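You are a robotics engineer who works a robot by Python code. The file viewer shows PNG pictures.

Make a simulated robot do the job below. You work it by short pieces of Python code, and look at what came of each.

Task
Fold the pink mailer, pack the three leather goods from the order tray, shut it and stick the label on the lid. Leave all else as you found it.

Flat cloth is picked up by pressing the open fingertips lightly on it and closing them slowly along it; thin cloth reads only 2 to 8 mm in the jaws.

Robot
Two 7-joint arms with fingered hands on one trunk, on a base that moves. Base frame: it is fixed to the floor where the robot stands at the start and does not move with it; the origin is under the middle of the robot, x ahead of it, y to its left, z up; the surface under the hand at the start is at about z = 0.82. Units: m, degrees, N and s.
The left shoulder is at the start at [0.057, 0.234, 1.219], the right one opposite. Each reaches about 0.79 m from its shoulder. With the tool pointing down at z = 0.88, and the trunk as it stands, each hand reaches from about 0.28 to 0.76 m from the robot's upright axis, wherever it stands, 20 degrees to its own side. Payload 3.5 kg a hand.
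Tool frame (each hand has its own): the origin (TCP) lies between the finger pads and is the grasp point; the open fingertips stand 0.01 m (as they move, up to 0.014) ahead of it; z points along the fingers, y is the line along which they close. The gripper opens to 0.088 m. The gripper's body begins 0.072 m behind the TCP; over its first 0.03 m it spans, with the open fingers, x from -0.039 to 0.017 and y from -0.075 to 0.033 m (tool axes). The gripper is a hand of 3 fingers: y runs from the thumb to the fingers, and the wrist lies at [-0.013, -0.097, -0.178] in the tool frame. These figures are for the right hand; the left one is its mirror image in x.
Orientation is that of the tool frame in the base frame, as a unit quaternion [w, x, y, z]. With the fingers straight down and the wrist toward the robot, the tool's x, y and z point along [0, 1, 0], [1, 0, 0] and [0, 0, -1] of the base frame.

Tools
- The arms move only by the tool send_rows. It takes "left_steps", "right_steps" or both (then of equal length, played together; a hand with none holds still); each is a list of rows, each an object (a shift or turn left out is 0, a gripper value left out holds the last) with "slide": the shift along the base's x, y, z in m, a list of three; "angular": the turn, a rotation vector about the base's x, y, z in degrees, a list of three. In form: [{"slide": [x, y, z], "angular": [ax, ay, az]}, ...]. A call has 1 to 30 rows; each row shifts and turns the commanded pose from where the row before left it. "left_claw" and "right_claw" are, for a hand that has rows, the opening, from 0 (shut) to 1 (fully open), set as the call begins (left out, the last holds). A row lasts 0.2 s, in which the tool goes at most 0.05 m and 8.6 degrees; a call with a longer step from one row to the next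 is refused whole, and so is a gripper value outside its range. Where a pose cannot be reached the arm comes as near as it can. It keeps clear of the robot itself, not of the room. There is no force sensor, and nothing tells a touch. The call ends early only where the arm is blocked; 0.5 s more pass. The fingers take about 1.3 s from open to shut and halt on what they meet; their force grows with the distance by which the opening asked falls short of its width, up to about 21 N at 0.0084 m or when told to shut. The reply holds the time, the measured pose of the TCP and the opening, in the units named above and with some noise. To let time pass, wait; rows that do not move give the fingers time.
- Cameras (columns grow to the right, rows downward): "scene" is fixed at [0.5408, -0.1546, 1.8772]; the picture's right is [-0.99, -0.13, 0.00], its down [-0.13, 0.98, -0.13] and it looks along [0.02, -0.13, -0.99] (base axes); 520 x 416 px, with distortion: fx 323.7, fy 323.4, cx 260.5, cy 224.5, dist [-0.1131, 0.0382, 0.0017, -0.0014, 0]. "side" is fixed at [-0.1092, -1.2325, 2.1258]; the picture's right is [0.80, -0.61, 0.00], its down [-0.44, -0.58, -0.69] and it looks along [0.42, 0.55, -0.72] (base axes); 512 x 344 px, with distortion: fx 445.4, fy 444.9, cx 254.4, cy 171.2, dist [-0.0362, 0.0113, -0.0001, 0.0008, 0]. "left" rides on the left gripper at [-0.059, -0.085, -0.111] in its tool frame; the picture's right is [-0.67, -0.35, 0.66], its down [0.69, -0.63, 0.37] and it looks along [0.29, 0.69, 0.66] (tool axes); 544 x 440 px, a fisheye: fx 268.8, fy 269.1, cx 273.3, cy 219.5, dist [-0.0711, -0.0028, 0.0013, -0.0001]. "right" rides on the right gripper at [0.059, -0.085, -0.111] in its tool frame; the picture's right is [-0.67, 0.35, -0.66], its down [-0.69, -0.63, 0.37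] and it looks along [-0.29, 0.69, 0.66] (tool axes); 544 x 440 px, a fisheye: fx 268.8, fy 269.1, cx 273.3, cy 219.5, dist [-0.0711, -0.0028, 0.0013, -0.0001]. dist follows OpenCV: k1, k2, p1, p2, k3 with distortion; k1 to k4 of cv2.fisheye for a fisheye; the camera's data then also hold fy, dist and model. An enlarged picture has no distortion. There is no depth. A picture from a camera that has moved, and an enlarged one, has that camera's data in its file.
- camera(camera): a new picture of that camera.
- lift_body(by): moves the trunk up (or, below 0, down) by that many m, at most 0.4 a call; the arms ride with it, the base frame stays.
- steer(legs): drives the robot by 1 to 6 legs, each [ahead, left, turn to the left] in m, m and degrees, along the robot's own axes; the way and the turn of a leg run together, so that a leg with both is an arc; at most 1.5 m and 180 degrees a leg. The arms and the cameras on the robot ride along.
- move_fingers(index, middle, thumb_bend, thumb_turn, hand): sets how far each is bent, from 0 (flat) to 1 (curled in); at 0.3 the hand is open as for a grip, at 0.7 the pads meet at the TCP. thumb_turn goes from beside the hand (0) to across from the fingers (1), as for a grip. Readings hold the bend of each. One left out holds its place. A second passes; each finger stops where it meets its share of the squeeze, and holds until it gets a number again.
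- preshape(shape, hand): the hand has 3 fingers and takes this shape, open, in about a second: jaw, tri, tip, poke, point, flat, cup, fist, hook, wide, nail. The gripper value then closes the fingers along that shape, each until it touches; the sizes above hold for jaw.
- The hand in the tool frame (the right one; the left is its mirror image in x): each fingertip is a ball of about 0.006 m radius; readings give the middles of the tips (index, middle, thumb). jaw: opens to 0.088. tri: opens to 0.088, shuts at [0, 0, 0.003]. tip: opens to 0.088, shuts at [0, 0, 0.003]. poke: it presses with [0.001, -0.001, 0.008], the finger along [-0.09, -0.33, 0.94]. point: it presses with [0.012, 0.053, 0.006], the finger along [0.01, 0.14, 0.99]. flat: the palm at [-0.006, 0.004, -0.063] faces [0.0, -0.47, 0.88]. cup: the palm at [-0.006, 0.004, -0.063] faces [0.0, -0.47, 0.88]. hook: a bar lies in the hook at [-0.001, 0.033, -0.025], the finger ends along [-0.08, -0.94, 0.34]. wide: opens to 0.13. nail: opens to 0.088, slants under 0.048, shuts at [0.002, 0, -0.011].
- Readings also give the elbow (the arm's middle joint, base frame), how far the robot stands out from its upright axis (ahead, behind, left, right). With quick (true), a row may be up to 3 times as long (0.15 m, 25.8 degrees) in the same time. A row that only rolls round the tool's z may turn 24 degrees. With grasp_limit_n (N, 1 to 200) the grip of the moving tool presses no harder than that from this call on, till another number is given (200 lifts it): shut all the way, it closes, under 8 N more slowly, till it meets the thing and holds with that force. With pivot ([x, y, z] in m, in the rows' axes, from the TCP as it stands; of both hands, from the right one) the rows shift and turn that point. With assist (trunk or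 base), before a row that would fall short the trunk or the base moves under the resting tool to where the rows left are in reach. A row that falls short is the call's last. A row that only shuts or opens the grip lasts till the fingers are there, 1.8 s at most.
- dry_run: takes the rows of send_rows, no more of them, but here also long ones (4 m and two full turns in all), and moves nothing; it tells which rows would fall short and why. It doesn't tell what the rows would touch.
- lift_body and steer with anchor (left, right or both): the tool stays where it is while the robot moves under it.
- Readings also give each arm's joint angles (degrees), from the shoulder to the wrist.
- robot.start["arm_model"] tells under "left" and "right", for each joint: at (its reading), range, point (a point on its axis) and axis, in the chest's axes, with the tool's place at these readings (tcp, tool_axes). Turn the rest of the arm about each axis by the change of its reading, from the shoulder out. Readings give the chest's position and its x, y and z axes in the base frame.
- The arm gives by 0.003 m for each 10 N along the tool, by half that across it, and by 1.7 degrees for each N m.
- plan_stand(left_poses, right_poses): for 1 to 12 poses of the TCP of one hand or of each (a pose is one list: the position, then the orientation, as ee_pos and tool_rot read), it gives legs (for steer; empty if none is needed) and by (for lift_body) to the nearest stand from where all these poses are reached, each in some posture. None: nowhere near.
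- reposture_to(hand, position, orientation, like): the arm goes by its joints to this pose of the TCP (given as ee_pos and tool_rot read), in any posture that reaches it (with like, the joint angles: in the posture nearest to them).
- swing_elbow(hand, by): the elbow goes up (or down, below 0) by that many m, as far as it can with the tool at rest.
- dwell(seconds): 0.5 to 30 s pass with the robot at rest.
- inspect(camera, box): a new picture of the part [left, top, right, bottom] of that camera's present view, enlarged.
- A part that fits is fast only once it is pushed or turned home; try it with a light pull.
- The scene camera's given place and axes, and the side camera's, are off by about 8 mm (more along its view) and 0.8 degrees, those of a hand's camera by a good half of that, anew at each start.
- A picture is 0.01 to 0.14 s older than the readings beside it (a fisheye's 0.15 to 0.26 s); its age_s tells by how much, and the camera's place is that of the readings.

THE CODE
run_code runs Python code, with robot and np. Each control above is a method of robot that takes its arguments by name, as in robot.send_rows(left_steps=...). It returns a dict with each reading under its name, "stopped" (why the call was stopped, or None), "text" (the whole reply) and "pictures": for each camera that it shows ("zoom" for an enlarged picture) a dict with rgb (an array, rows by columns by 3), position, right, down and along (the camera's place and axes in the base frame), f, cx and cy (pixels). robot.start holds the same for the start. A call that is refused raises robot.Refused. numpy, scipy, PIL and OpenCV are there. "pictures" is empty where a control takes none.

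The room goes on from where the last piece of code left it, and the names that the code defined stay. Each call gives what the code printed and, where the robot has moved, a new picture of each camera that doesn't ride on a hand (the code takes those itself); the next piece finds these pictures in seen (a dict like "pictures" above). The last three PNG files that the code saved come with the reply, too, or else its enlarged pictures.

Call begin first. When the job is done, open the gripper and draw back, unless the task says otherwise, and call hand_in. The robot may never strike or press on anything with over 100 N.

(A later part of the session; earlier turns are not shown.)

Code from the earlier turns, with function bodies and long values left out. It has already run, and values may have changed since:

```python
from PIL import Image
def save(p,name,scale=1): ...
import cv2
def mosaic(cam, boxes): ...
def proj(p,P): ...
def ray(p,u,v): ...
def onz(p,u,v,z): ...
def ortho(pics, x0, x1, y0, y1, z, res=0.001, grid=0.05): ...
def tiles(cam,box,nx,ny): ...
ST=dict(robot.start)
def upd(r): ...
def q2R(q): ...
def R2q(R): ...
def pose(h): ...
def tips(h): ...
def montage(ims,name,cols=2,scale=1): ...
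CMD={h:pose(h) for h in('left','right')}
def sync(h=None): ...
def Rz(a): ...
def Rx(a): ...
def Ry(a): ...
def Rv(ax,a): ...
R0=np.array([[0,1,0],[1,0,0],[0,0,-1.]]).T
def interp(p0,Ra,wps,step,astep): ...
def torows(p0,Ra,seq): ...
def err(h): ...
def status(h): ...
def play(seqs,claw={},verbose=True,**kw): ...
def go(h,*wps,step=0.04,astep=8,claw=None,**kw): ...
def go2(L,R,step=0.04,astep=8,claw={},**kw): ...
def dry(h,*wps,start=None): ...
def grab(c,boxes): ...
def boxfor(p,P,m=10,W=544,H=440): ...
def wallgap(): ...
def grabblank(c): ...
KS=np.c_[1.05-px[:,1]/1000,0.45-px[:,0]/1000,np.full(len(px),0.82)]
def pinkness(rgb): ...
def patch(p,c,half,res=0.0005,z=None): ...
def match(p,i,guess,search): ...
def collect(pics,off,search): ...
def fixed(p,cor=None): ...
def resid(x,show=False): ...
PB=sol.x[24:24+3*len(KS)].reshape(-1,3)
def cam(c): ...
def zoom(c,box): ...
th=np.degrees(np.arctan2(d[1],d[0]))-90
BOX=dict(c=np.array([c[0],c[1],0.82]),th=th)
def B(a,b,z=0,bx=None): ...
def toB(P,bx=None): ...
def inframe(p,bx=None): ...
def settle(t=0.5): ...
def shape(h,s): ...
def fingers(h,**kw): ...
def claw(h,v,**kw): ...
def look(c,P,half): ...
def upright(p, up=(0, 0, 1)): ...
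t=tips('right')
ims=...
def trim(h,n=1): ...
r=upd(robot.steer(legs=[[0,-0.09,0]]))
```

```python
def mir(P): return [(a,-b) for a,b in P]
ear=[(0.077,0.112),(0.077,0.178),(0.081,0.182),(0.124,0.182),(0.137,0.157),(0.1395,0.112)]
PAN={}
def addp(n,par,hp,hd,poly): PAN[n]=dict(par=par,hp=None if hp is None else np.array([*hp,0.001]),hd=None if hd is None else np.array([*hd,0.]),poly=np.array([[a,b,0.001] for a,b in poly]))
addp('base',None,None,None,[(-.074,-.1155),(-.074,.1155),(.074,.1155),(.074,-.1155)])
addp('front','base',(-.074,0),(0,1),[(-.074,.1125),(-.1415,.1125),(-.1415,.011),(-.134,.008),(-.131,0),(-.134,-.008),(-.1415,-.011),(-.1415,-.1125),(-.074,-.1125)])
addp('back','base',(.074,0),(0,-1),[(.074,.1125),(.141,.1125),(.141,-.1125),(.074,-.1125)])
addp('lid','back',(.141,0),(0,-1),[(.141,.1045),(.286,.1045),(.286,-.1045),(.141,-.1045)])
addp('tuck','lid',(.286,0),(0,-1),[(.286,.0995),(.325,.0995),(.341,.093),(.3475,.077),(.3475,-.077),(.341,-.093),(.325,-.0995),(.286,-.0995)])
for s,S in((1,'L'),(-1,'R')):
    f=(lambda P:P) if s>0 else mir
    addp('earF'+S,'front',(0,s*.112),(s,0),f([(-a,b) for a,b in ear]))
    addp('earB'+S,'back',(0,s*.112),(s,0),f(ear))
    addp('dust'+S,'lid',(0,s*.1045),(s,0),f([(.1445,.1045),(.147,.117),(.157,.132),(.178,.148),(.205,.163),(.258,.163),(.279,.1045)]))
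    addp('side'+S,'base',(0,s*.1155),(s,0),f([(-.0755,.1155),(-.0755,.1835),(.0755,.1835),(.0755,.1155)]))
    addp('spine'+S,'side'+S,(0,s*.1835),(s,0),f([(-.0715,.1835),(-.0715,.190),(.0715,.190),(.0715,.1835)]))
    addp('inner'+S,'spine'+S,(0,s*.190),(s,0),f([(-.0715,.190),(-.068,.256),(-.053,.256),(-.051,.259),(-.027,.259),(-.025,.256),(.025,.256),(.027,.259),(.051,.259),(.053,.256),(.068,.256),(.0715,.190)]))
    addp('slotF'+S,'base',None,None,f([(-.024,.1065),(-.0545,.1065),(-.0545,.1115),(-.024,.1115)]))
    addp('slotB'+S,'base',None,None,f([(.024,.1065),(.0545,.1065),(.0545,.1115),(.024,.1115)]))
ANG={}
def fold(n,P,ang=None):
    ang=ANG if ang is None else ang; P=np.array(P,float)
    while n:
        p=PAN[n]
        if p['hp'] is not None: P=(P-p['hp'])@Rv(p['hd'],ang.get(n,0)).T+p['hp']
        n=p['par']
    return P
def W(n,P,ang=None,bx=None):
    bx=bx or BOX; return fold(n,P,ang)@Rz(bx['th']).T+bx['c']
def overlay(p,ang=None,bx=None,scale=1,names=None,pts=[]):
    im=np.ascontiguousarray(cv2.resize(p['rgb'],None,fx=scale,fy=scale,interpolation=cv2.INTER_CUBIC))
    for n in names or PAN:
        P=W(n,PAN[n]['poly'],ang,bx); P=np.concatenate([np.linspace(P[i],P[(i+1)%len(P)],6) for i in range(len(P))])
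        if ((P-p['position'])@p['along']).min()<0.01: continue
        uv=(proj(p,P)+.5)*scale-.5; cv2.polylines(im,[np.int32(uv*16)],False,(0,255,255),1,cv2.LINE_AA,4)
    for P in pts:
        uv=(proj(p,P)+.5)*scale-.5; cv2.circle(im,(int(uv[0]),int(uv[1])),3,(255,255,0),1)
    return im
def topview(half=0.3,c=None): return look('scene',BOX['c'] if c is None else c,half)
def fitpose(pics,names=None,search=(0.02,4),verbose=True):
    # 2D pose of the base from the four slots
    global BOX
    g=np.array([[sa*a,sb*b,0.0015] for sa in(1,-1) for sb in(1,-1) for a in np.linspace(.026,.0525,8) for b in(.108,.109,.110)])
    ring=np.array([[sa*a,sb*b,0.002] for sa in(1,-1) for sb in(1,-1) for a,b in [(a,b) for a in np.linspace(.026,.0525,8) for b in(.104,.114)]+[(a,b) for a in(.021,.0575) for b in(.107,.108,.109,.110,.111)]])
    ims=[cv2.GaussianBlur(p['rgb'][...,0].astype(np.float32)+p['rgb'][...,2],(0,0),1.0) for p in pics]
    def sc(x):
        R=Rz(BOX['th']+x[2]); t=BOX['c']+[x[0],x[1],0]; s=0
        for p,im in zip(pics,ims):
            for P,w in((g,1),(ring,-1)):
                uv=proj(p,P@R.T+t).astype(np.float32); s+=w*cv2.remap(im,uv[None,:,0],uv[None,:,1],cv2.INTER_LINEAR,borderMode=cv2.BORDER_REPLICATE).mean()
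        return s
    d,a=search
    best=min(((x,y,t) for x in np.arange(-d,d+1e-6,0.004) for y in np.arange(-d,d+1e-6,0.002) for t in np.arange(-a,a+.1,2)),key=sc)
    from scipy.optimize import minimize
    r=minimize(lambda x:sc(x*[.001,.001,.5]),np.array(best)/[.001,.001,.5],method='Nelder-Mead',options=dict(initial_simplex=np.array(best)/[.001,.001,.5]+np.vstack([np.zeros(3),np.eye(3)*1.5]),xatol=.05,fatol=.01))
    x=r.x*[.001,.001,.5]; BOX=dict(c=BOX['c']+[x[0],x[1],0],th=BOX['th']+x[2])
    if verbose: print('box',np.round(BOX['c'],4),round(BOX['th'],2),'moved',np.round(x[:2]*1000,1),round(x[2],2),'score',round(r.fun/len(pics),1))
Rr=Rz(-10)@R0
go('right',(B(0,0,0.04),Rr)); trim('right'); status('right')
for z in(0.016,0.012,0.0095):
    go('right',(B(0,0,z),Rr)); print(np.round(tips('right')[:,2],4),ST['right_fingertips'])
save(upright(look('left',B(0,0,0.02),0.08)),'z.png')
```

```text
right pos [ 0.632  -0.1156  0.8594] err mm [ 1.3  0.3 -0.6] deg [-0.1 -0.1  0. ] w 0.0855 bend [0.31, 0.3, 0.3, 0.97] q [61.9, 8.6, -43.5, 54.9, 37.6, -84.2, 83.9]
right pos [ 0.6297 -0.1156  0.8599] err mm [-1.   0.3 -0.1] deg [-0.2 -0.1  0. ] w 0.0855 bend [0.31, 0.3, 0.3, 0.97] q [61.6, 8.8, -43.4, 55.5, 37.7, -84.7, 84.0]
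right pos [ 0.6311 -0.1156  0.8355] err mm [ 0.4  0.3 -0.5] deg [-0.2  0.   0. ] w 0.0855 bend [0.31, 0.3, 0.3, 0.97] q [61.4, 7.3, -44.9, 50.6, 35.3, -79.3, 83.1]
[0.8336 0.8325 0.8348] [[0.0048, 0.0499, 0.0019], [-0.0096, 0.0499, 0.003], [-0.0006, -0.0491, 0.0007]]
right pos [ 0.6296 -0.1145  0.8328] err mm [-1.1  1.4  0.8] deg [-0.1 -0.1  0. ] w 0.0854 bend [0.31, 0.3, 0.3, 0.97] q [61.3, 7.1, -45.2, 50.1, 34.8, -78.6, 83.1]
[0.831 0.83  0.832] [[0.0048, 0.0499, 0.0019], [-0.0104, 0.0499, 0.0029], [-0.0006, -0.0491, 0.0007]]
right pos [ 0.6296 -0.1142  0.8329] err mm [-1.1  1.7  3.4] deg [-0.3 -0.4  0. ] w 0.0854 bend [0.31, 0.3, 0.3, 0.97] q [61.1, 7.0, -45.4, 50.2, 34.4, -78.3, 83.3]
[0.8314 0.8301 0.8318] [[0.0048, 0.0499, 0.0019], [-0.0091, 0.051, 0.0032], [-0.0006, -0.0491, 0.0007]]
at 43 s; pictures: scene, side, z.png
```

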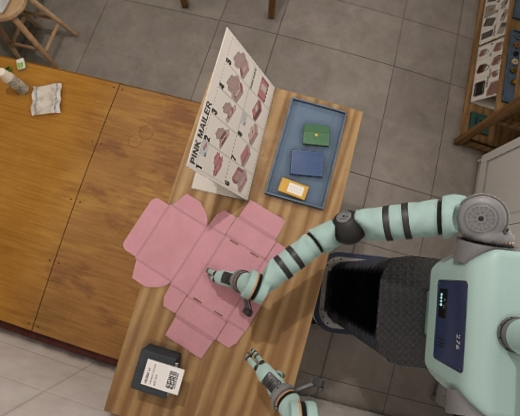

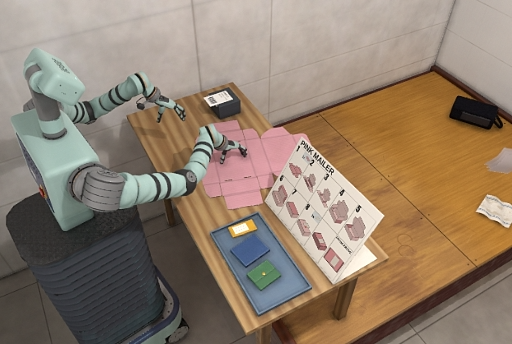

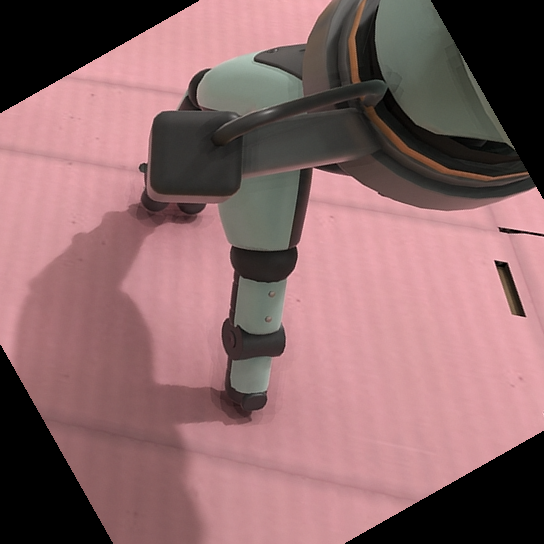

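```python
p=B(0,0,0.0108); Rr=Rz(-10)@Ry(-1)@R0
go('right',(p,Rr))
go('right',(p+[-0.06,0.01,0],Rr),step=0.012)
BOX['c']=BOX['c']+[-0.06,0.01,0]
z=topview(); fitpose([look('left',BOX['c'],0.15),look('right',BOX['c'],0.15)],search=(0.016,4)); save(overlay(z,scale=1.5),'z.png')
```

```text
right pos [ 0.6297 -0.1142  0.8307] err mm [-1.   1.7 -0.1] deg [-0.3 -0.3  0. ] w 0.0851 bend [0.31, 0.3, 0.3, 0.97] q [60.8, 7.2, -45.7, 50.8, 33.4, -78.1, 83.9]
right pos [ 0.5699 -0.1052  0.832 ] err mm [-0.8  0.7  1.2] deg [-0.1 -0.1  0. ] w 0.0858 bend [0.31, 0.3, 0.3, 0.97] q [51.4, 10.0, -46.2, 71.8, 33.9, -93.6, 93.4]
box [ 0.5591 -0.0862  0.82  ] -24.48 moved [-11.6  19.7] 0.16 score -55.5
at 45 s; pictures: scene, side, z.png
```

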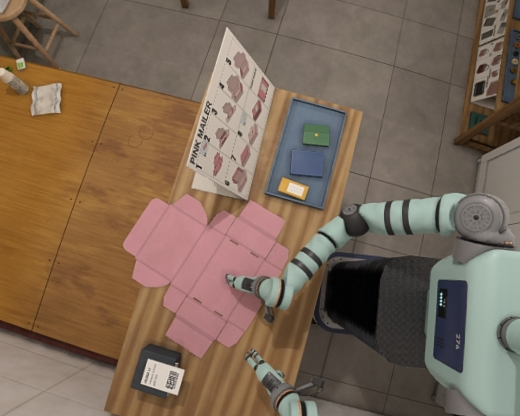

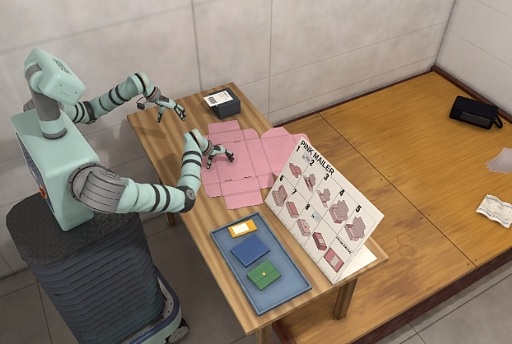

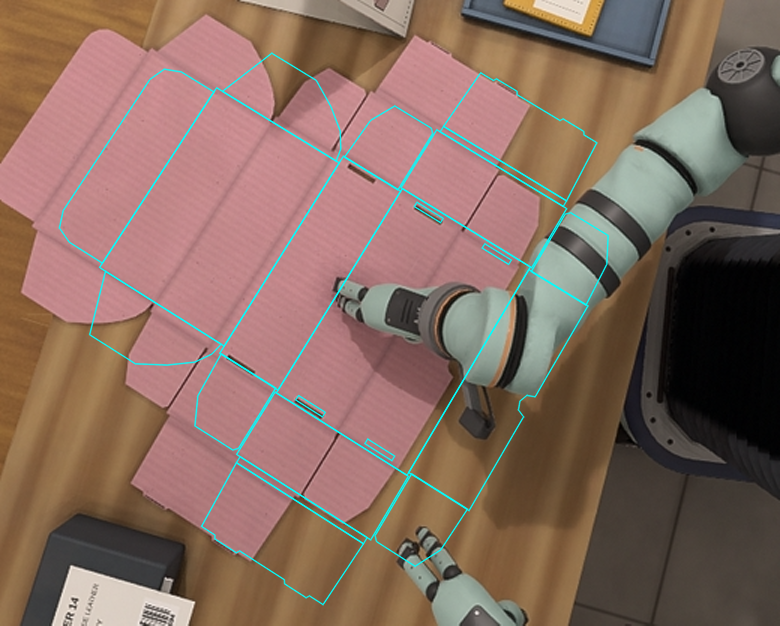

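```python
BOX=dict(c=np.array([c0 for c0 in (PB[:4].mean(0)[0],PB[:4].mean(0)[1],0.82)]),th=th)
go('right',(CMD['right'][0]+[0,0,0.03],None)); shape('right','wide')
Rr=Rz(-5)@Ry(-1)@R0
go('right',(B(0,0,0.02),Rr)); fitpose([look('left',BOX['c'],0.15)],search=(0.004,2))
for z in(0.002,-0.002,-0.005,-0.008):
    go('right',(B(0,0,z),Rr),step=0.01); print(np.round(tips('right')[:,2],4),ST['right_fingertips'])
save(upright(look('left',B(0,0,0.02),0.09)),'z.png')
```

```text
right pos [ 0.5687 -0.1041  0.8625] err mm [-2.   1.8  1.7] deg [0.  0.1 0. ] w 0.0858 bend [0.31, 0.3, 0.3, 0.97] q [51.9, 9.9, -43.2, 75.7, 36.6, -99.8, 93.5]
right pos [ 0.6273 -0.1151  0.8424] err mm [-3.4  0.8  2.4] deg [0.  0.  0.2] w 0.1291 bend [0.13, 0.15, 0.0, 1.0] q [59.8, 9.8, -45.3, 55.8, 36.5, -78.1, 78.5]
box [ 0.6311 -0.1202  0.82  ] -24.73 moved [ 0.5 -4.3] -0.09 score -167.2
right pos [ 0.6293 -0.1193  0.8227] err mm [-1.8  0.9  0.7] deg [ 0.1 -0.1  0.1] w 0.1291 bend [0.13, 0.15, 0.0, 1.0] q [59.4, 9.1, -46.4, 52.2, 34.5, -73.4, 77.4]
[0.8359 0.8345 0.8343] [[0.0052, 0.07, -0.0119], [-0.009, 0.0712, -0.0105], [0.0005, -0.0712, -0.0129]]
right pos [ 0.6302 -0.119   0.8183] err mm [-0.9  1.2  0.3] deg [ 0.1 -0.1  0.1] w 0.1291 bend [0.13, 0.15, 0.0, 1.0] q [59.4, 8.9, -46.6, 51.2, 34.2, -72.4, 77.1]
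[0.8315 0.8301 0.8299] [[0.0052, 0.07, -0.0119], [-0.009, 0.0712, -0.0105], [0.0005, -0.0712, -0.0129]]
right pos [ 0.6294 -0.1201  0.8161] err mm [-1.7  0.1  1.1] deg [0.3 0.1 0.4] w 0.1292 bend [0.13, 0.15, 0.0, 1.0] q [59.5, 8.7, -46.7, 50.3, 34.2, -71.8, 76.8]
[0.8291 0.8276 0.8279] [[0.0052, 0.07, -0.0119], [-0.009, 0.0712, -0.0105], [0.0005, -0.0712, -0.0129]]
right pos [ 0.6307 -0.1197  0.8164] err mm [-0.4  0.5  4.4] deg [0.3 0.1 0.4] w 0.1292 bend [0.13, 0.15, 0.0, 1.0] q [59.8, 8.3, -46.7, 49.4, 34.0, -71.1, 76.5]
[0.8294 0.8293 0.8282] [[0.0052, 0.07, -0.0119], [-0.0087, 0.0705, -0.0119], [0.0005, -0.0712, -0.0129]]
at 49 s; pictures: scene, side, z.png
```

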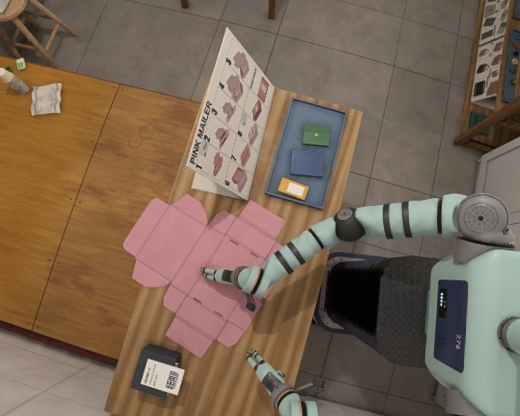

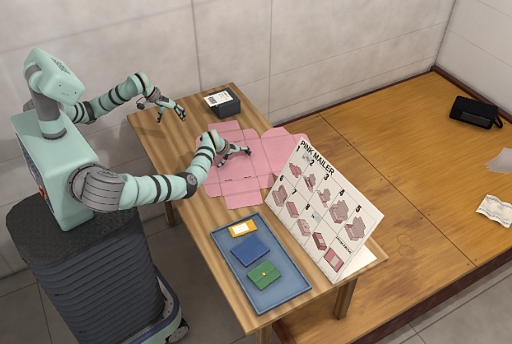

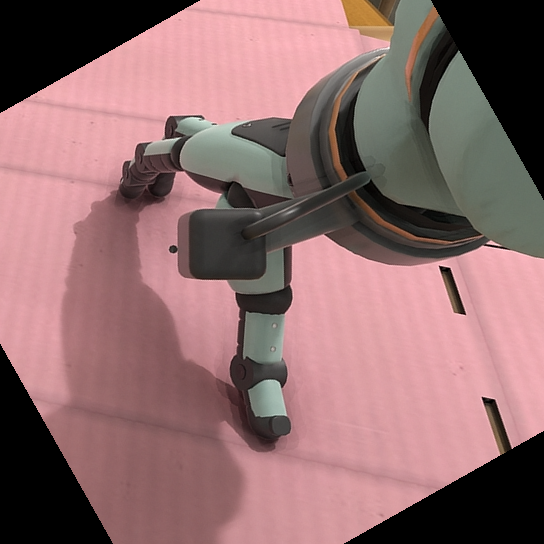

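```python
p=CMD['right'][0].copy()
go('right',(p+[-0.06,0.012,0.0005],None),step=0.012)
BOX['c']=BOX['c']+[-0.06,0.012,0]
z=topview(); save(overlay(z,scale=1.3),'z.png')
```

```text
right pos [ 0.5691 -0.1062  0.817 ] err mm [-2.   2.   4.5] deg [ 0.2 -0.1  0.2] w 0.129 bend [0.13, 0.15, 0.0, 1.0] q [50.5, 11.4, -47.9, 70.5, 33.1, -85.9, 87.1]
at 51 s; pictures: scene, side, z.png
```

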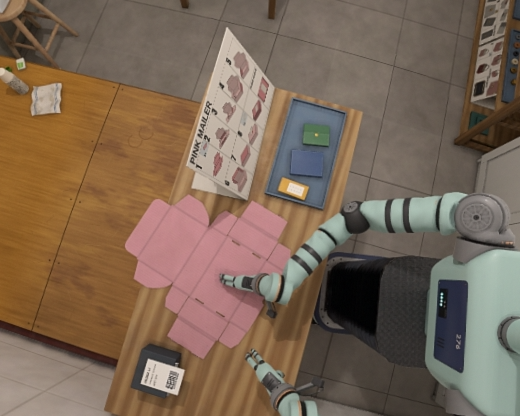

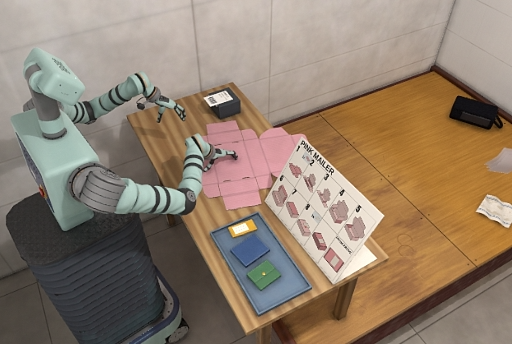

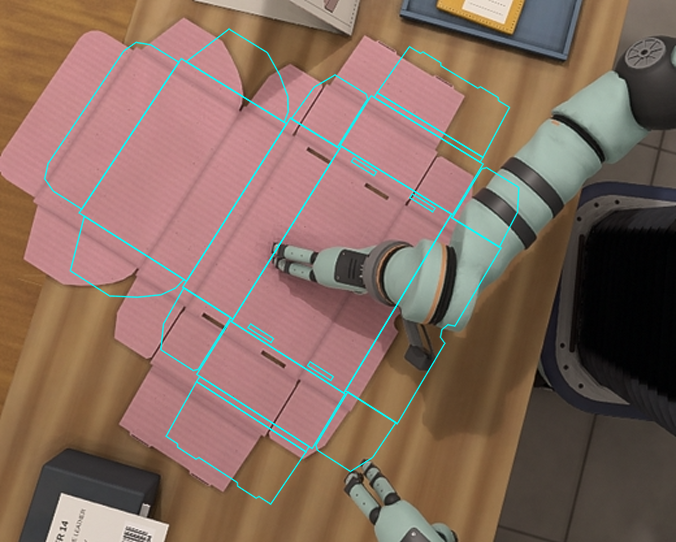

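```python
BOX['c']=BOX['c']+[0.053,-0.008,0]
go('right',(CMD['right'][0]+[0,0,0.05],None),verbose=False); shape('right','jaw')
def fit(search=(0.008,2)): 
    z=look('scene',BOX['c'],0.15); fitpose([z],search=search); return z
def RB(yaw=0,pitch=0,roll=0):
    # yaw about the box's z; pitch>0 points the fingers forward (toward tool +y); roll about the heading
    return Rz(BOX['th']+yaw)@Rx(roll)@Ry(-pitch)@R0
fit()
print(dry('right',(B(0.04,-0.04,0.04),RB(75))))
go('right',(B(0.04,-0.04,0.04),RB(75))); fit()
shape('left','nail'); claw('left',0.45,verbose=False); print(ST['left_fingertips'],ST['left_bend'])
fingers('left',index=1.0,middle=1.0); print(ST['left_fingertips'],ST['left_bend'])
go('left',(B(-0.135,0.05,0.03),RB(0))); print(wallgap())
montage([upright(look('right',tips('left')[2]+[0,0,0.02],0.05)),upright(look('left',tips('left')[2],0.05))],'m.png',2)
```

```text
box [ 0.6243 -0.1147  0.82  ] -24.67 moved [0.1 1.5] 0.06 score -166.7
every row is in reach
right fingertips at the last pose, as now bent (base frame): [[0.671, -0.125, 0.859], [0.683, -0.133, 0.859], [0.609, -0.206, 0.859]]
right pos [ 0.6433 -0.166   0.86  ] err mm [-0.6  1.8  0. ] deg [0.2 0.3 0.2] w 0.0859 bend [0.31, 0.3, 0.29, 0.97] q [63.7, 20.8, -41.6, 44.9, 86.4, -62.2, -13.2]
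box [ 0.6238 -0.1143  0.82  ] -24.91 moved [-0.5  0.4] -0.24 score -108.5
[[-0.0011, 0.025, -0.0101], [0.0073, -0.0035, -0.041], [-0.0005, -0.0271, -0.0108]] [0.6, 0.93, 0.38, 1.0]
[[-0.0051, -0.0041, -0.0262], [0.0083, -0.0055, -0.0479], [-0.0005, -0.0271, -0.0108]] [0.84, 1.0, 0.39, 1.0]
left pos [ 0.5237 -0.0123  0.852 ] err mm [ 1.3 -0.2  2. ] deg [0.1 0.1 0.2] w 0.0288 bend [1.0, 1.0, 0.39, 1.0] q [35.7, 19.4, -30.4, 94.3, 47.8, -87.0, 43.3]
0.23480499999999999
at 61 s; pictures: scene, side, m.png
```

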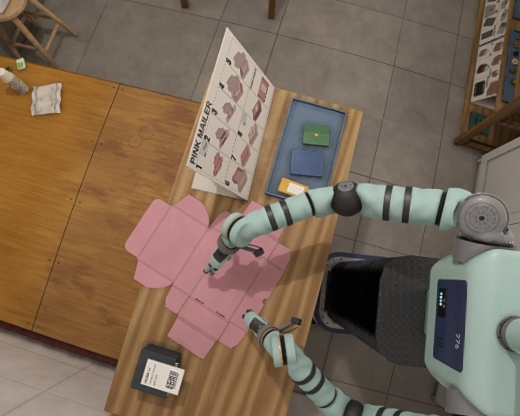

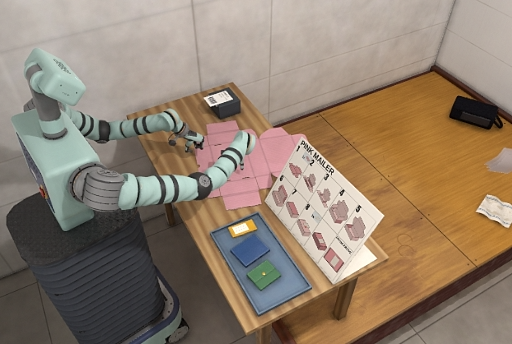

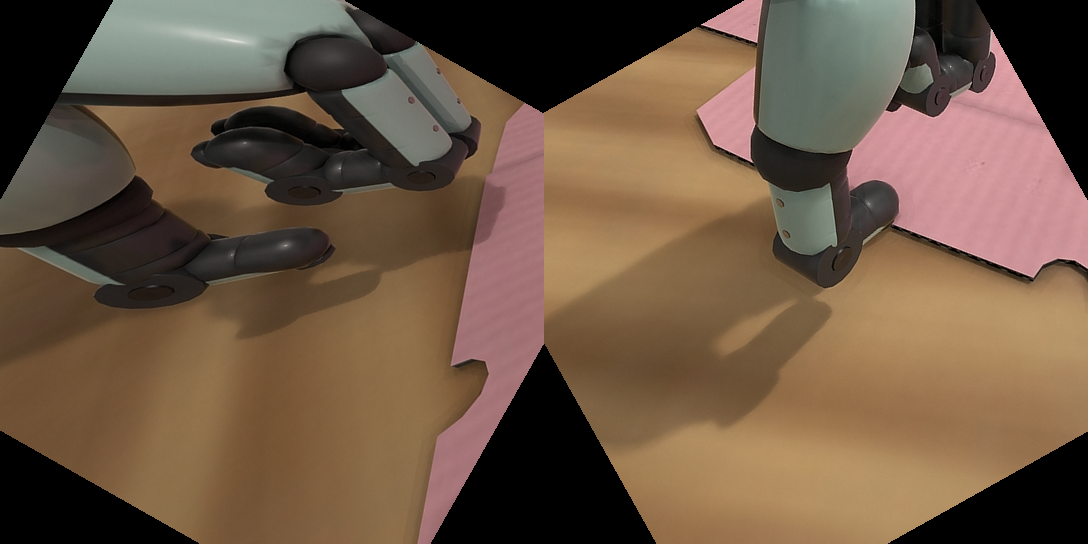

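```python
def upright(p,up=(0,0,1)):
    u=np.array(up,float); ang=np.arctan2(u@p['right'],-(u@p['down'])); h,w=p['rgb'].shape[:2]
    M=cv2.getRotationMatrix2D(((w-1)/2,(h-1)/2),np.degrees(ang),1); q={k:v for k,v in p.items() if k!='pk'}
    q['rgb']=cv2.warpAffine(p['rgb'],M,(w,h),flags=cv2.INTER_CUBIC)
    q['cx'],q['cy']=M@np.array([p['cx'],p['cy'],1]); q['right']=M[0,0]*p['right']+M[0,1]*p['down']; q['down']=M[1,0]*p['right']+M[1,1]*p['down']
    return q
MON={}
def show(ps,cols=2,scale=1,ov=False,name='m.png',names=None,pts=[],ang=None):
    ims=[overlay(p,ang=ang,names=names,pts=pts) if ov else p['rgb'] for p in ps]
    MON.update(ps=ps,cols=cols,scale=scale,h=max(i.shape[0] for i in ims),w=max(i.shape[1] for i in ims))
    montage(ims,name,min(cols,len(ims)),scale)
def pick(u,v):
    u=(u+.5)/MON['scale']-.5; v=(v+.5)/MON['scale']-.5; i,j=int(v//MON['h']),int(u//MON['w']); p=MON['ps'][i*MON['cols']+j]
    return p,u-j*MON['w'],v-i*MON['h']
def tri(*uvs):
    A=np.zeros((3,3));b=np.zeros(3);L=[]
    for uv in uvs:
        p,u,v=pick(*uv); d=ray(p,u,v); M=np.eye(3)-np.outer(d,d); A+=M;b+=M@p['position'];L.append((M,p['position']))
    P=np.linalg.solve(A,b); return P,max(np.linalg.norm(M@(P-o)) for M,o in L)
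def onplane(uv,P0,n):
    p,u,v=pick(*uv); d=ray(p,u,v); n=np.array(n,float); return p['position']+d*((np.array(P0)-p['position'])@n)/(d@n)
def totool(h,P): p,R=pose(h); return (np.array(P)-p)@R
show([upright(look('right',tips('left')[2]+[0,0,0.02],0.05)),upright(look('left',tips('left')[2],0.05))])
pl,Rl=pose('left')
for n,uv in dict(thumbIP=(150,292),thumbtip=(315,244),nail=(333,253),midDIP=(303,190),midPIP=(420,177),midMCP=(335,62)).items():
    x={'thumbIP':-0.008,'thumbtip':0,'nail':0}.get(n,-0.012)
    print(n,np.round(totool('left',onplane(uv,pl+Rl[:,0]*x,Rl[:,0])),4))
P,e=tri((150,292),(843,258)); print(np.round(totool('left',P),4),e, ST['left_fingertips'])
```

```text
thumbIP [-0.008  -0.038  -0.0195]
thumbtip [-0.     -0.0193 -0.0098]
nail [-0.     -0.0197 -0.0039]
midDIP [-0.012   0.0007 -0.0363]
midPIP [-0.012   0.0179 -0.028 ]
midMCP [-0.012   0.0283 -0.0677]
[-0.0034 -0.043  -0.0158] 0.0006312585156705652 [[-0.0044, -0.0039, -0.049], [0.0083, -0.0055, -0.0479], [-0.0005, -0.0271, -0.0108]]
at 61 s; pictures: m.png
```

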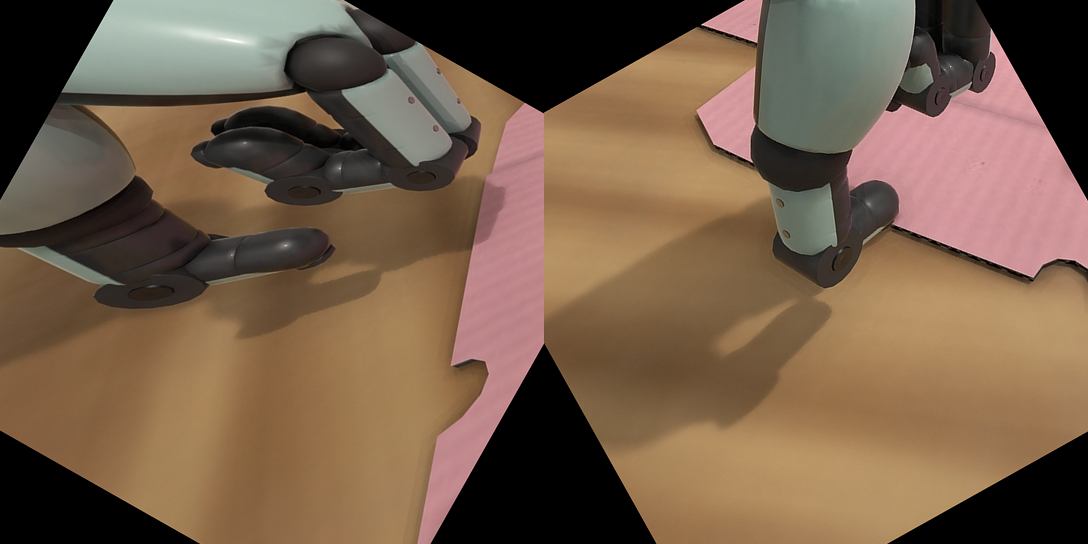

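```python
go('right',(B(0.04,-0.04,0.02),RB(75)),verbose=False); trim('right'); go('right',(B(0.04,-0.04,0.0105),RB(75)),step=0.01)
go('left',(B(-0.135,0.05,0.006),RB(0)),verbose=False); trim('left')
for z in(0.001,-0.002,-0.004,-0.0055):
    go('left',(B(-0.135,0.05,z),RB(0))); print(ST['left_fingertips'][2])
show([upright(look('right',tips('left')[2],0.035)),upright(look('left',tips('left')[2],0.03))])
```

```text
right pos [ 0.6413 -0.167   0.832 ] err mm [-1.9  0.5  1.5] deg [ 0.2 -0.2 -0.3] w 0.0858 bend [0.31, 0.3, 0.29, 0.97] q [62.1, 18.9, -41.5, 41.6, 84.7, -58.0, -17.0]
left pos [ 0.523  -0.0097  0.8196] err mm [ 0.6  2.4 -1.4] deg [-0.2 -0.1 -0.1] w 0.0288 bend [1.0, 1.0, 0.39, 1.0] q [33.7, 19.5, -32.0, 90.8, 44.3, -79.4, 39.7]
[-0.0005, -0.0271, -0.0108]
left pos [ 0.5228 -0.0093  0.8164] err mm [ 0.4  2.8 -1.6] deg [-0.2 -0.1 -0.1] w 0.0288 bend [1.0, 1.0, 0.39, 1.0] q [33.7, 19.4, -32.2, 90.2, 44.0, -78.8, 39.4]
[-0.0005, -0.0271, -0.0108]
left pos [ 0.5246 -0.0104  0.8153] err mm [ 2.2  1.7 -0.7] deg [-0.2 -0.1 -0.1] w 0.0287 bend [1.0, 1.0, 0.39, 1.0] q [33.6, 19.3, -32.3, 90.0, 43.8, -78.4, 39.3]
[-0.0005, -0.0271, -0.0108]
left pos [ 0.5248 -0.0105  0.8151] err mm [2.4 1.6 0.6] deg [-0.2  0.  -0.1] w 0.0287 bend [1.0, 1.0, 0.39, 1.0] q [33.8, 19.3, -32.3, 89.6, 43.9, -78.4, 39.2]
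[-0.0005, -0.0271, -0.0108]
at 67 s; pictures: scene, side, m.png
```

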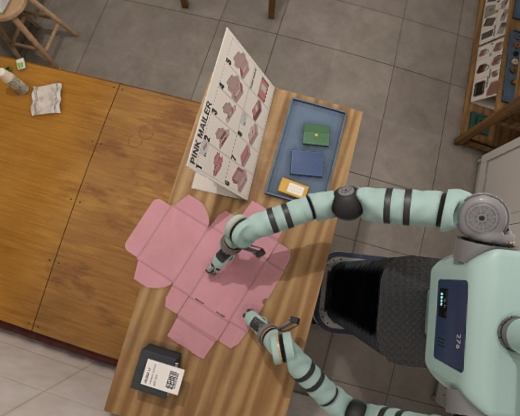

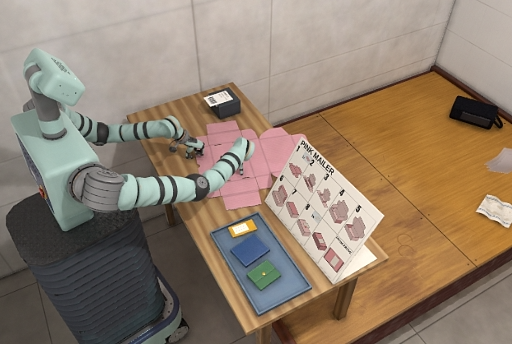

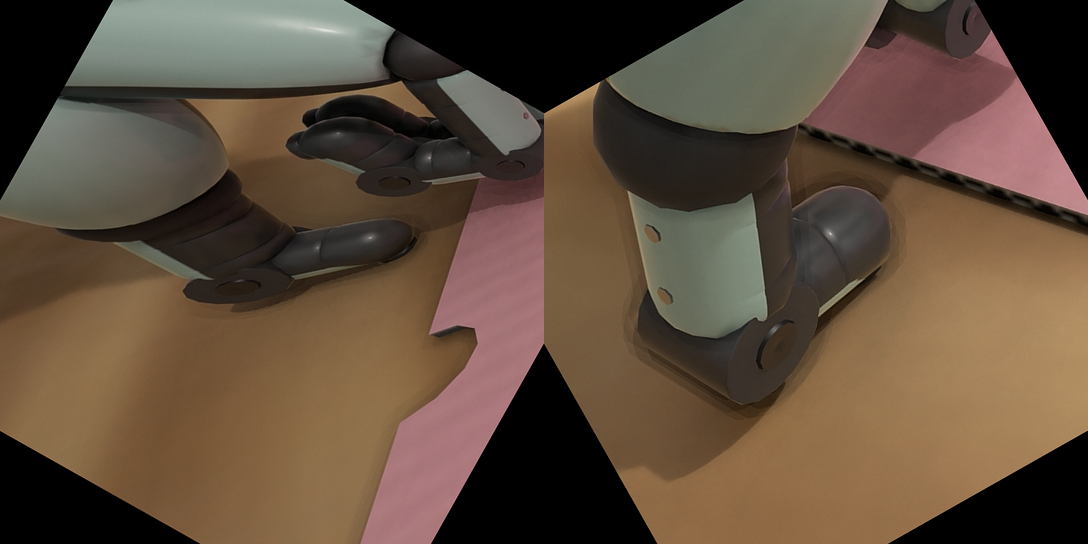

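```python
ps=[]
for a in(-0.124,-0.117):
    go('left',(B(a,0.05,-0.0062),RB(0)),step=0.003); print(ST['left_fingertips'][2])
    ps+=[upright(look('right',tips('left')[2],0.035)),upright(look('left',tips('left')[2],0.03))]
show(ps,2,0.9)
```

```text
left pos [ 0.5322 -0.0139  0.8154] err mm [-0.2  2.9  1.6] deg [ 0.   0.2 -0.1] w 0.0288 bend [1.0, 1.0, 0.39, 1.0] q [35.5, 18.5, -32.3, 86.9, 44.0, -77.6, 38.5]
[-0.0005, -0.0271, -0.0108]
left pos [ 0.5386 -0.0166  0.8153] err mm [-0.2  3.1  1.5] deg [-0.1  0.1 -0.1] w 0.0288 bend [1.0, 1.0, 0.38, 1.0] q [36.7, 18.0, -32.3, 84.9, 44.1, -76.7, 37.9]
[-0.0005, -0.0271, -0.0108]
at 69 s; pictures: scene, side, m.png
```

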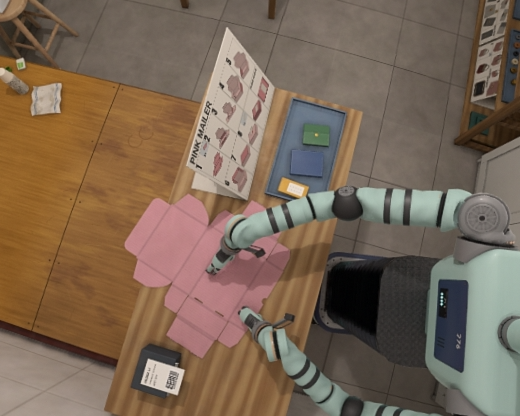

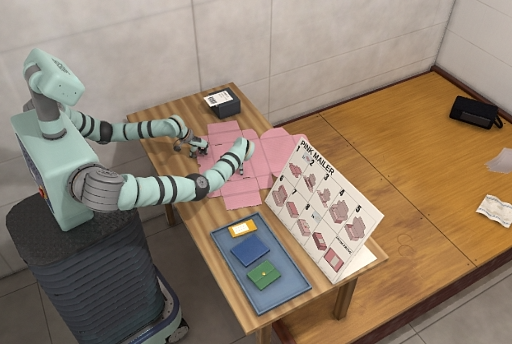

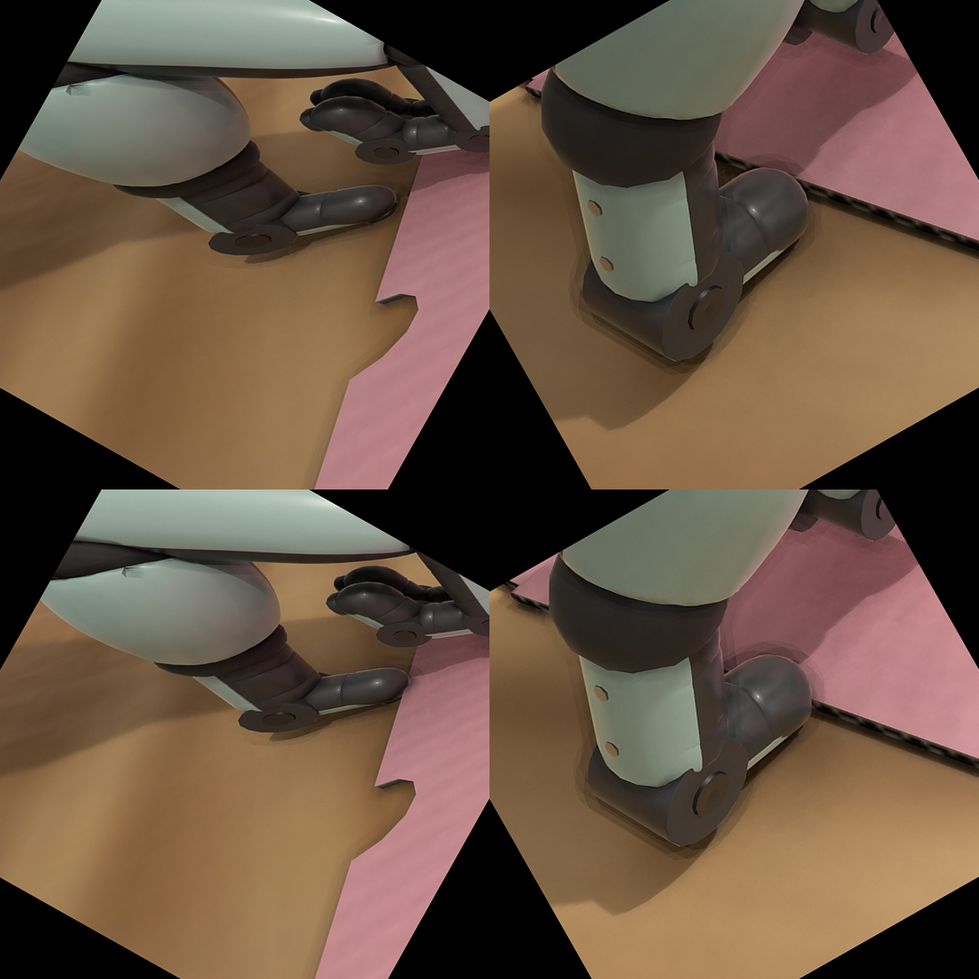

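```python
ps=[]
for a,z in((-0.1165,0.000),(-0.115,0.008)):
    go('left',(B(a,0.05,z),RB(0)),step=0.003); print(ST['left_fingertips'][2])
    ps+=[upright(look('right',tips('left')[2],0.035)),upright(look('left',tips('left')[2],0.03))]
show(ps,2,0.9); fit()
```

```text
left pos [ 0.5416 -0.0175  0.8178] err mm [ 2.4  2.4 -2.2] deg [-0.1 -0.1 -0.2] w 0.0287 bend [1.0, 1.0, 0.39, 1.0] q [36.8, 18.0, -32.2, 85.4, 44.2, -77.2, 38.2]
[-0.0005, -0.0271, -0.0108]
left pos [ 0.5441 -0.0174  0.8258] err mm [ 3.5  3.2 -2.2] deg [-0.2 -0.1 -0.2] w 0.0287 bend [1.0, 1.0, 0.39, 1.0] q [37.4, 18.0, -31.8, 85.9, 44.9, -78.4, 38.5]
[-0.0005, -0.0271, -0.0108]
box [ 0.629  -0.1168  0.82  ] -24.73 moved [ 5.2 -2.5] 0.18 score -102.0
at 71 s; pictures: scene, side, m.png
```

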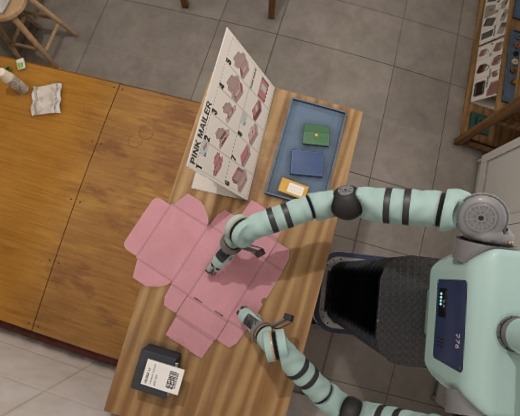

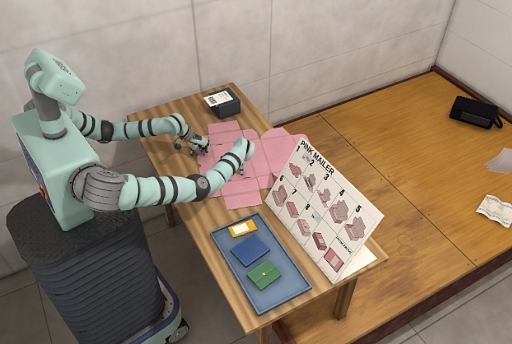

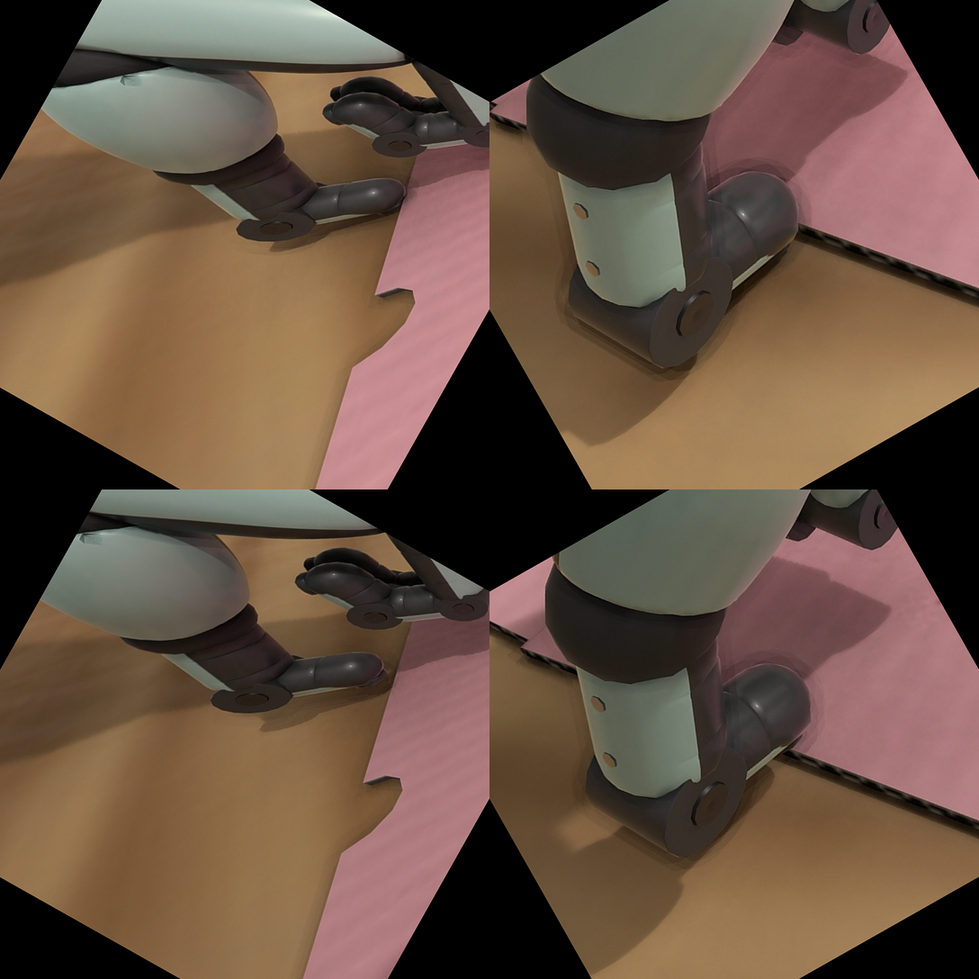

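```python
go('left',(B(-0.135,0.05,0.008),RB(0)),verbose=False)
go('right',(B(0.04,-0.02,0.03),RB(80)),verbose=False); shape('right','wide')
go('right',(B(0.04,-0.02,0.01),RB(80,-1)),verbose=False); trim('right'); go('right',(B(0.04,-0.02,-0.009),RB(80,-1)),step=0.008); print(np.round(tips('right')[:,2],4))
go('left',(B(-0.135,0.05,0.008),RB(0,-8)),verbose=False); trim('left')
go('left',(B(-0.135,0.05,-0.006),RB(0,-8)),step=0.005)
ps=[]
for a in(-0.122,-0.116):
    go('left',(B(a,0.05,-0.006),RB(0,-8)),step=0.003); print(ST['left_fingertips'][2])
    ps+=[upright(look('right',tips('left')[2],0.025)),upright(look('left',tips('left')[2],0.025))]
show(ps,2,0.9); fit()
```

```text
STOPPED None m can: row 2 (row 2: the arm is stretched; short by 0.006 m and 0.0 degrees)
right joints allow a turn about the tool's z of: [0.0, 0.0]
trunk travel left (down, up): [-0.277, 0.178]
robot x, y, heading: [-0.0026, -0.0897, 0.3]
stands out: [0.713, 0.23, 0.376, 0.306]
chest position: [0.0004, -0.0867, 1.2019]
chest axes: [[0.9961, 0.0018, -0.0887], [-0.0018, 1.0, -0.0003], [0.0887, 0.0004, 0.9961]]
right pos [ 0.6535 -0.1517  0.8292] err mm [-3.5  0.  18.2] deg [ 0.3 -0.4 -0.1] w 0.1301 bend [0.13, 0.15, 0.0, 1.0] q [74.9, 7.0, -35.2, 7.6, 95.2, -57.3, -44.4]
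Traceback (most recent call last):
  File "code24", line 4, in <module>
    go('right',(B(0.04,-0.02,0.01),RB(80,-1)),verbose=False); trim('right'); go('right',(B(0.04,-0.02,-0.009),RB(80,-1)),step=0.008); print(np.round(tips('right')[:,2],4))
                                                                             ~~^^^^^^^^^^^^^^^^^^^^^^^^^^^^^^^^^^^^^^^^^^^^^^^^^^^^^
  File "code6", line 49, in go
    return play({h:interp(*CMD[h],wps,step,astep)},{h:claw},**kw)
  File "code6", line 44, in play
    raise RuntimeError('move fell short')
RuntimeError: move fell short
at 77 s; pictures: scene, side
```

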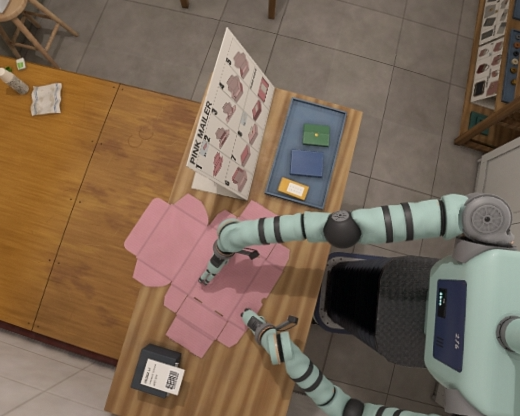

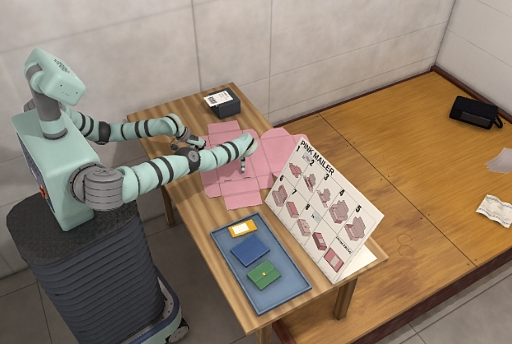

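```python
go('right',(B(0.02,-0.03,0.05),RB(70)),verbose=False); go('left',(B(-0.135,0.05,0.05),RB(0)),verbose=False)
r=upd(robot.lift_body(by=-0.07)); sync(); print(r['text'])
```

```text
time: 79.8
left_ee_pos: [0.5271, -0.0123, 0.8134]
left_tool_rot: [0.0, 0.843, 0.538, -0.001]
left_gripper_width: 0.0266
left_shape: fingers
left_bend: [1.0, 1.0, 0.42, 1.0]
left_fingertips: [[-0.0044, -0.0039, -0.049], [0.0083, -0.0055, -0.0479], [-0.0004, -0.0243, -0.0128]]
left_joint angles: [39.0, 18.8, -25.7, 101.6, 51.6, -97.7, 46.8]
left_elbow: [0.2458, 0.2133, 0.8857]
right_ee_pos: [0.6286, -0.1522, 0.8134]
right_tool_rot: [0.004, 0.384, 0.923, 0.002]
right_gripper_width: 0.1301
right_shape: wide
right_bend: [0.12, 0.13, 0.0, 1.0]
right_fingertips: [[0.005, 0.0714, -0.0128], [-0.0115, 0.0738, -0.0134], [-0.0017, -0.0719, -0.0123]]
right_joint angles: [61.9, 26.2, -39.8, 66.7, 74.7, -68.9, 11.1]
right_elbow: [0.3312, -0.3885, 0.9797]
trunk travel left (down, up): [-0.207, 0.248]
robot x, y, heading: [-0.0027, -0.0897, 0.3]
stands out: [0.701, 0.23, 0.368, 0.379]
chest position: [0.0162, -0.0871, 1.1292]
chest axes: [[0.9875, 0.0019, -0.1576], [-0.002, 1.0, -0.0002], [0.1576, 0.0005, 0.9875]]
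at 80 s; pictures: scene, side
```

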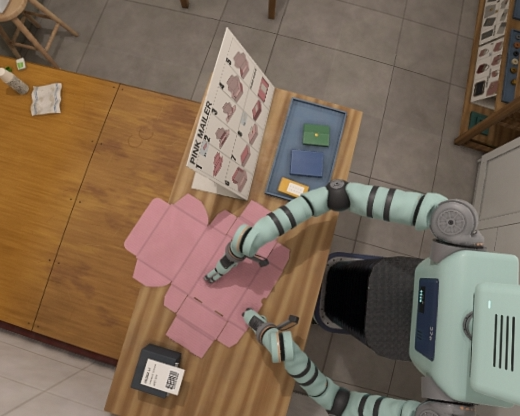

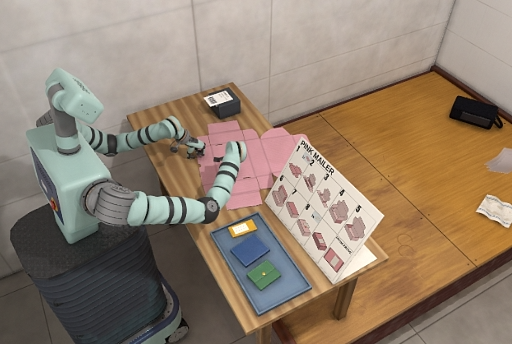

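```python
r=upd(robot.send_rows(left_steps=[{'slide':[0,0,0.03]},{'slide':[0,0,0.02]}],right_steps=[{'slide':[0,0,0.03]},{'slide':[0,0,0.02]}])); sync()
print(r['text'][:900])
z=fit(); save(overlay(z),'z.png')
```

```text
time: 81.4
left_ee_pos: [0.5298, -0.0123, 0.8469]
left_tool_rot: [0.002, 0.842, 0.54, 0.002]
left_gripper_width: 0.0288
left_shape: fingers
left_bend: [1.0, 1.0, 0.39, 1.0]
left_fingertips: [[-0.0044, -0.0039, -0.049], [0.0083, -0.0055, -0.0479], [0.0009, -0.0268, -0.011]]
left_joint angles: [41.1, 18.9, -23.6, 106.2, 56.2, -105.7, 51.1]
left_elbow: [0.2554, 0.2078, 0.89]
right_ee_pos: [0.6319, -0.1527, 0.8505]
right_tool_rot: [0.0, 0.382, 0.924, -0.003]
right_gripper_width: 0.1294
right_shape: wide
right_bend: [0.14, 0.15, 0.0, 1.0]
right_fingertips: [[0.0058, 0.0701, -0.0114], [-0.0097, 0.0706, -0.0104], [-0.0005, -0.0702, -0.0132]]
right_joint angles: [64.3, 28.7, -39.2, 71.7, 77.9, -75.0, 16.5]
right_elbow: [0.3409, -0.3972, 0.9968]
left joints allow a turn about the tool's z of: [280.0, -70.0]
right joints allow a turn about the tool's z of: [120.0, -50.0]
trunk travel left (down, u
box [ 0.6278 -0.1167  0.82  ] -24.95 moved [-1.2  0.1] -0.22 score -101.2
at 81 s; pictures: scene, side, z.png
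```

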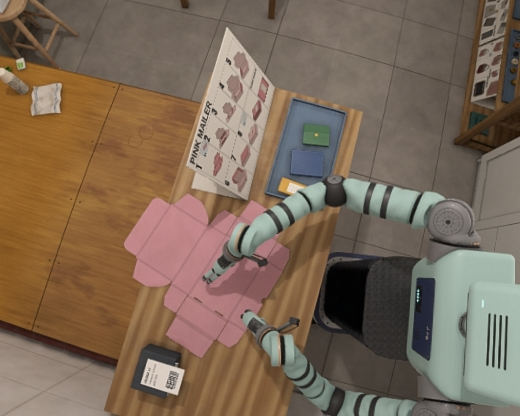

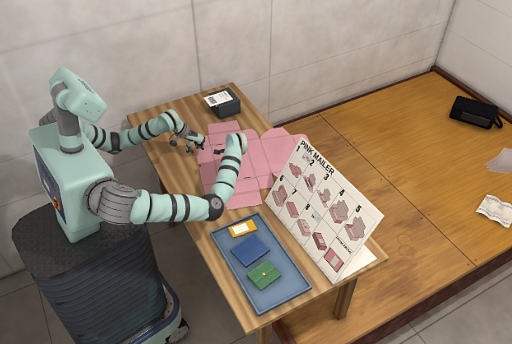

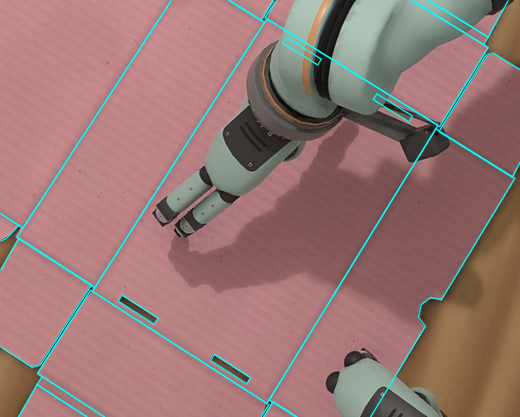

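```python
upd(robot.swing_elbow(hand='left',by=0.08)); sync(); print(ST['left_elbow'],wallgap())
go('right',(B(0.04,-0.02,0.012),RB(80,-1)),verbose=False); trim('right'); go('right',(B(0.04,-0.02,-0.008),RB(80,-1)),step=0.008); print(np.round(tips('right')[:,2],4))
go('left',(B(-0.135,0.05,0.008),RB(0,-10)),verbose=False); trim('left')
go('left',(B(-0.135,0.05,-0.009),RB(0,-10)),step=0.005)
ps=[]
for a in(-0.123,-0.117):
    go('left',(B(a,0.05,-0.009),RB(0,-10)),step=0.003); print(ST['left_fingertips'][2])
    ps+=[upright(look('right',tips('left')[2],0.025)),upright(look('left',tips('left')[2],0.025))]
show(ps,2,0.9); fit()
```

```text
[0.3002, 0.2855, 0.9724] 0.15597
right pos [ 0.6555 -0.1518  0.8168] err mm [-0.1 -0.1  4.8] deg [ 0.7 -0.2  0. ] w 0.1295 bend [0.13, 0.14, 0.0, 1.0] q [67.8, 22.1, -36.9, 51.3, 86.0, -70.7, -10.2]
[0.8278 0.8292 0.8304]
left pos [ 0.5287 -0.0153  0.8122] err mm [ 2.2 -0.9  1.2] deg [-0.1  0.1  0.3] w 0.0288 bend [1.0, 1.0, 0.39, 1.0] q [57.5, 34.9, -49.5, 96.6, 70.6, -92.2, 64.1]
left pos [ 0.537  -0.0191  0.8127] err mm [-0.3  0.4  1.7] deg [-0.1  0.1  0.3] w 0.0288 bend [1.0, 1.0, 0.39, 1.0] q [58.7, 33.7, -49.4, 93.6, 70.6, -91.2, 62.4]
[0.0009, -0.0268, -0.011]
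left pos [ 0.5427 -0.0224  0.8136] err mm [-0.1 -0.4  2.6] deg [-0.1  0.1  0.3] w 0.0302 bend [1.0, 1.0, 0.38, 1.0] q [59.4, 32.9, -49.4, 91.7, 70.7, -90.9, 61.6]
[-0.001, -0.028, -0.0109]
box [ 0.6305 -0.1179  0.82  ] -25.06 moved [ 2.7 -1.2] -0.11 score -101.8
at 91 s; pictures: scene, side, m.png
```

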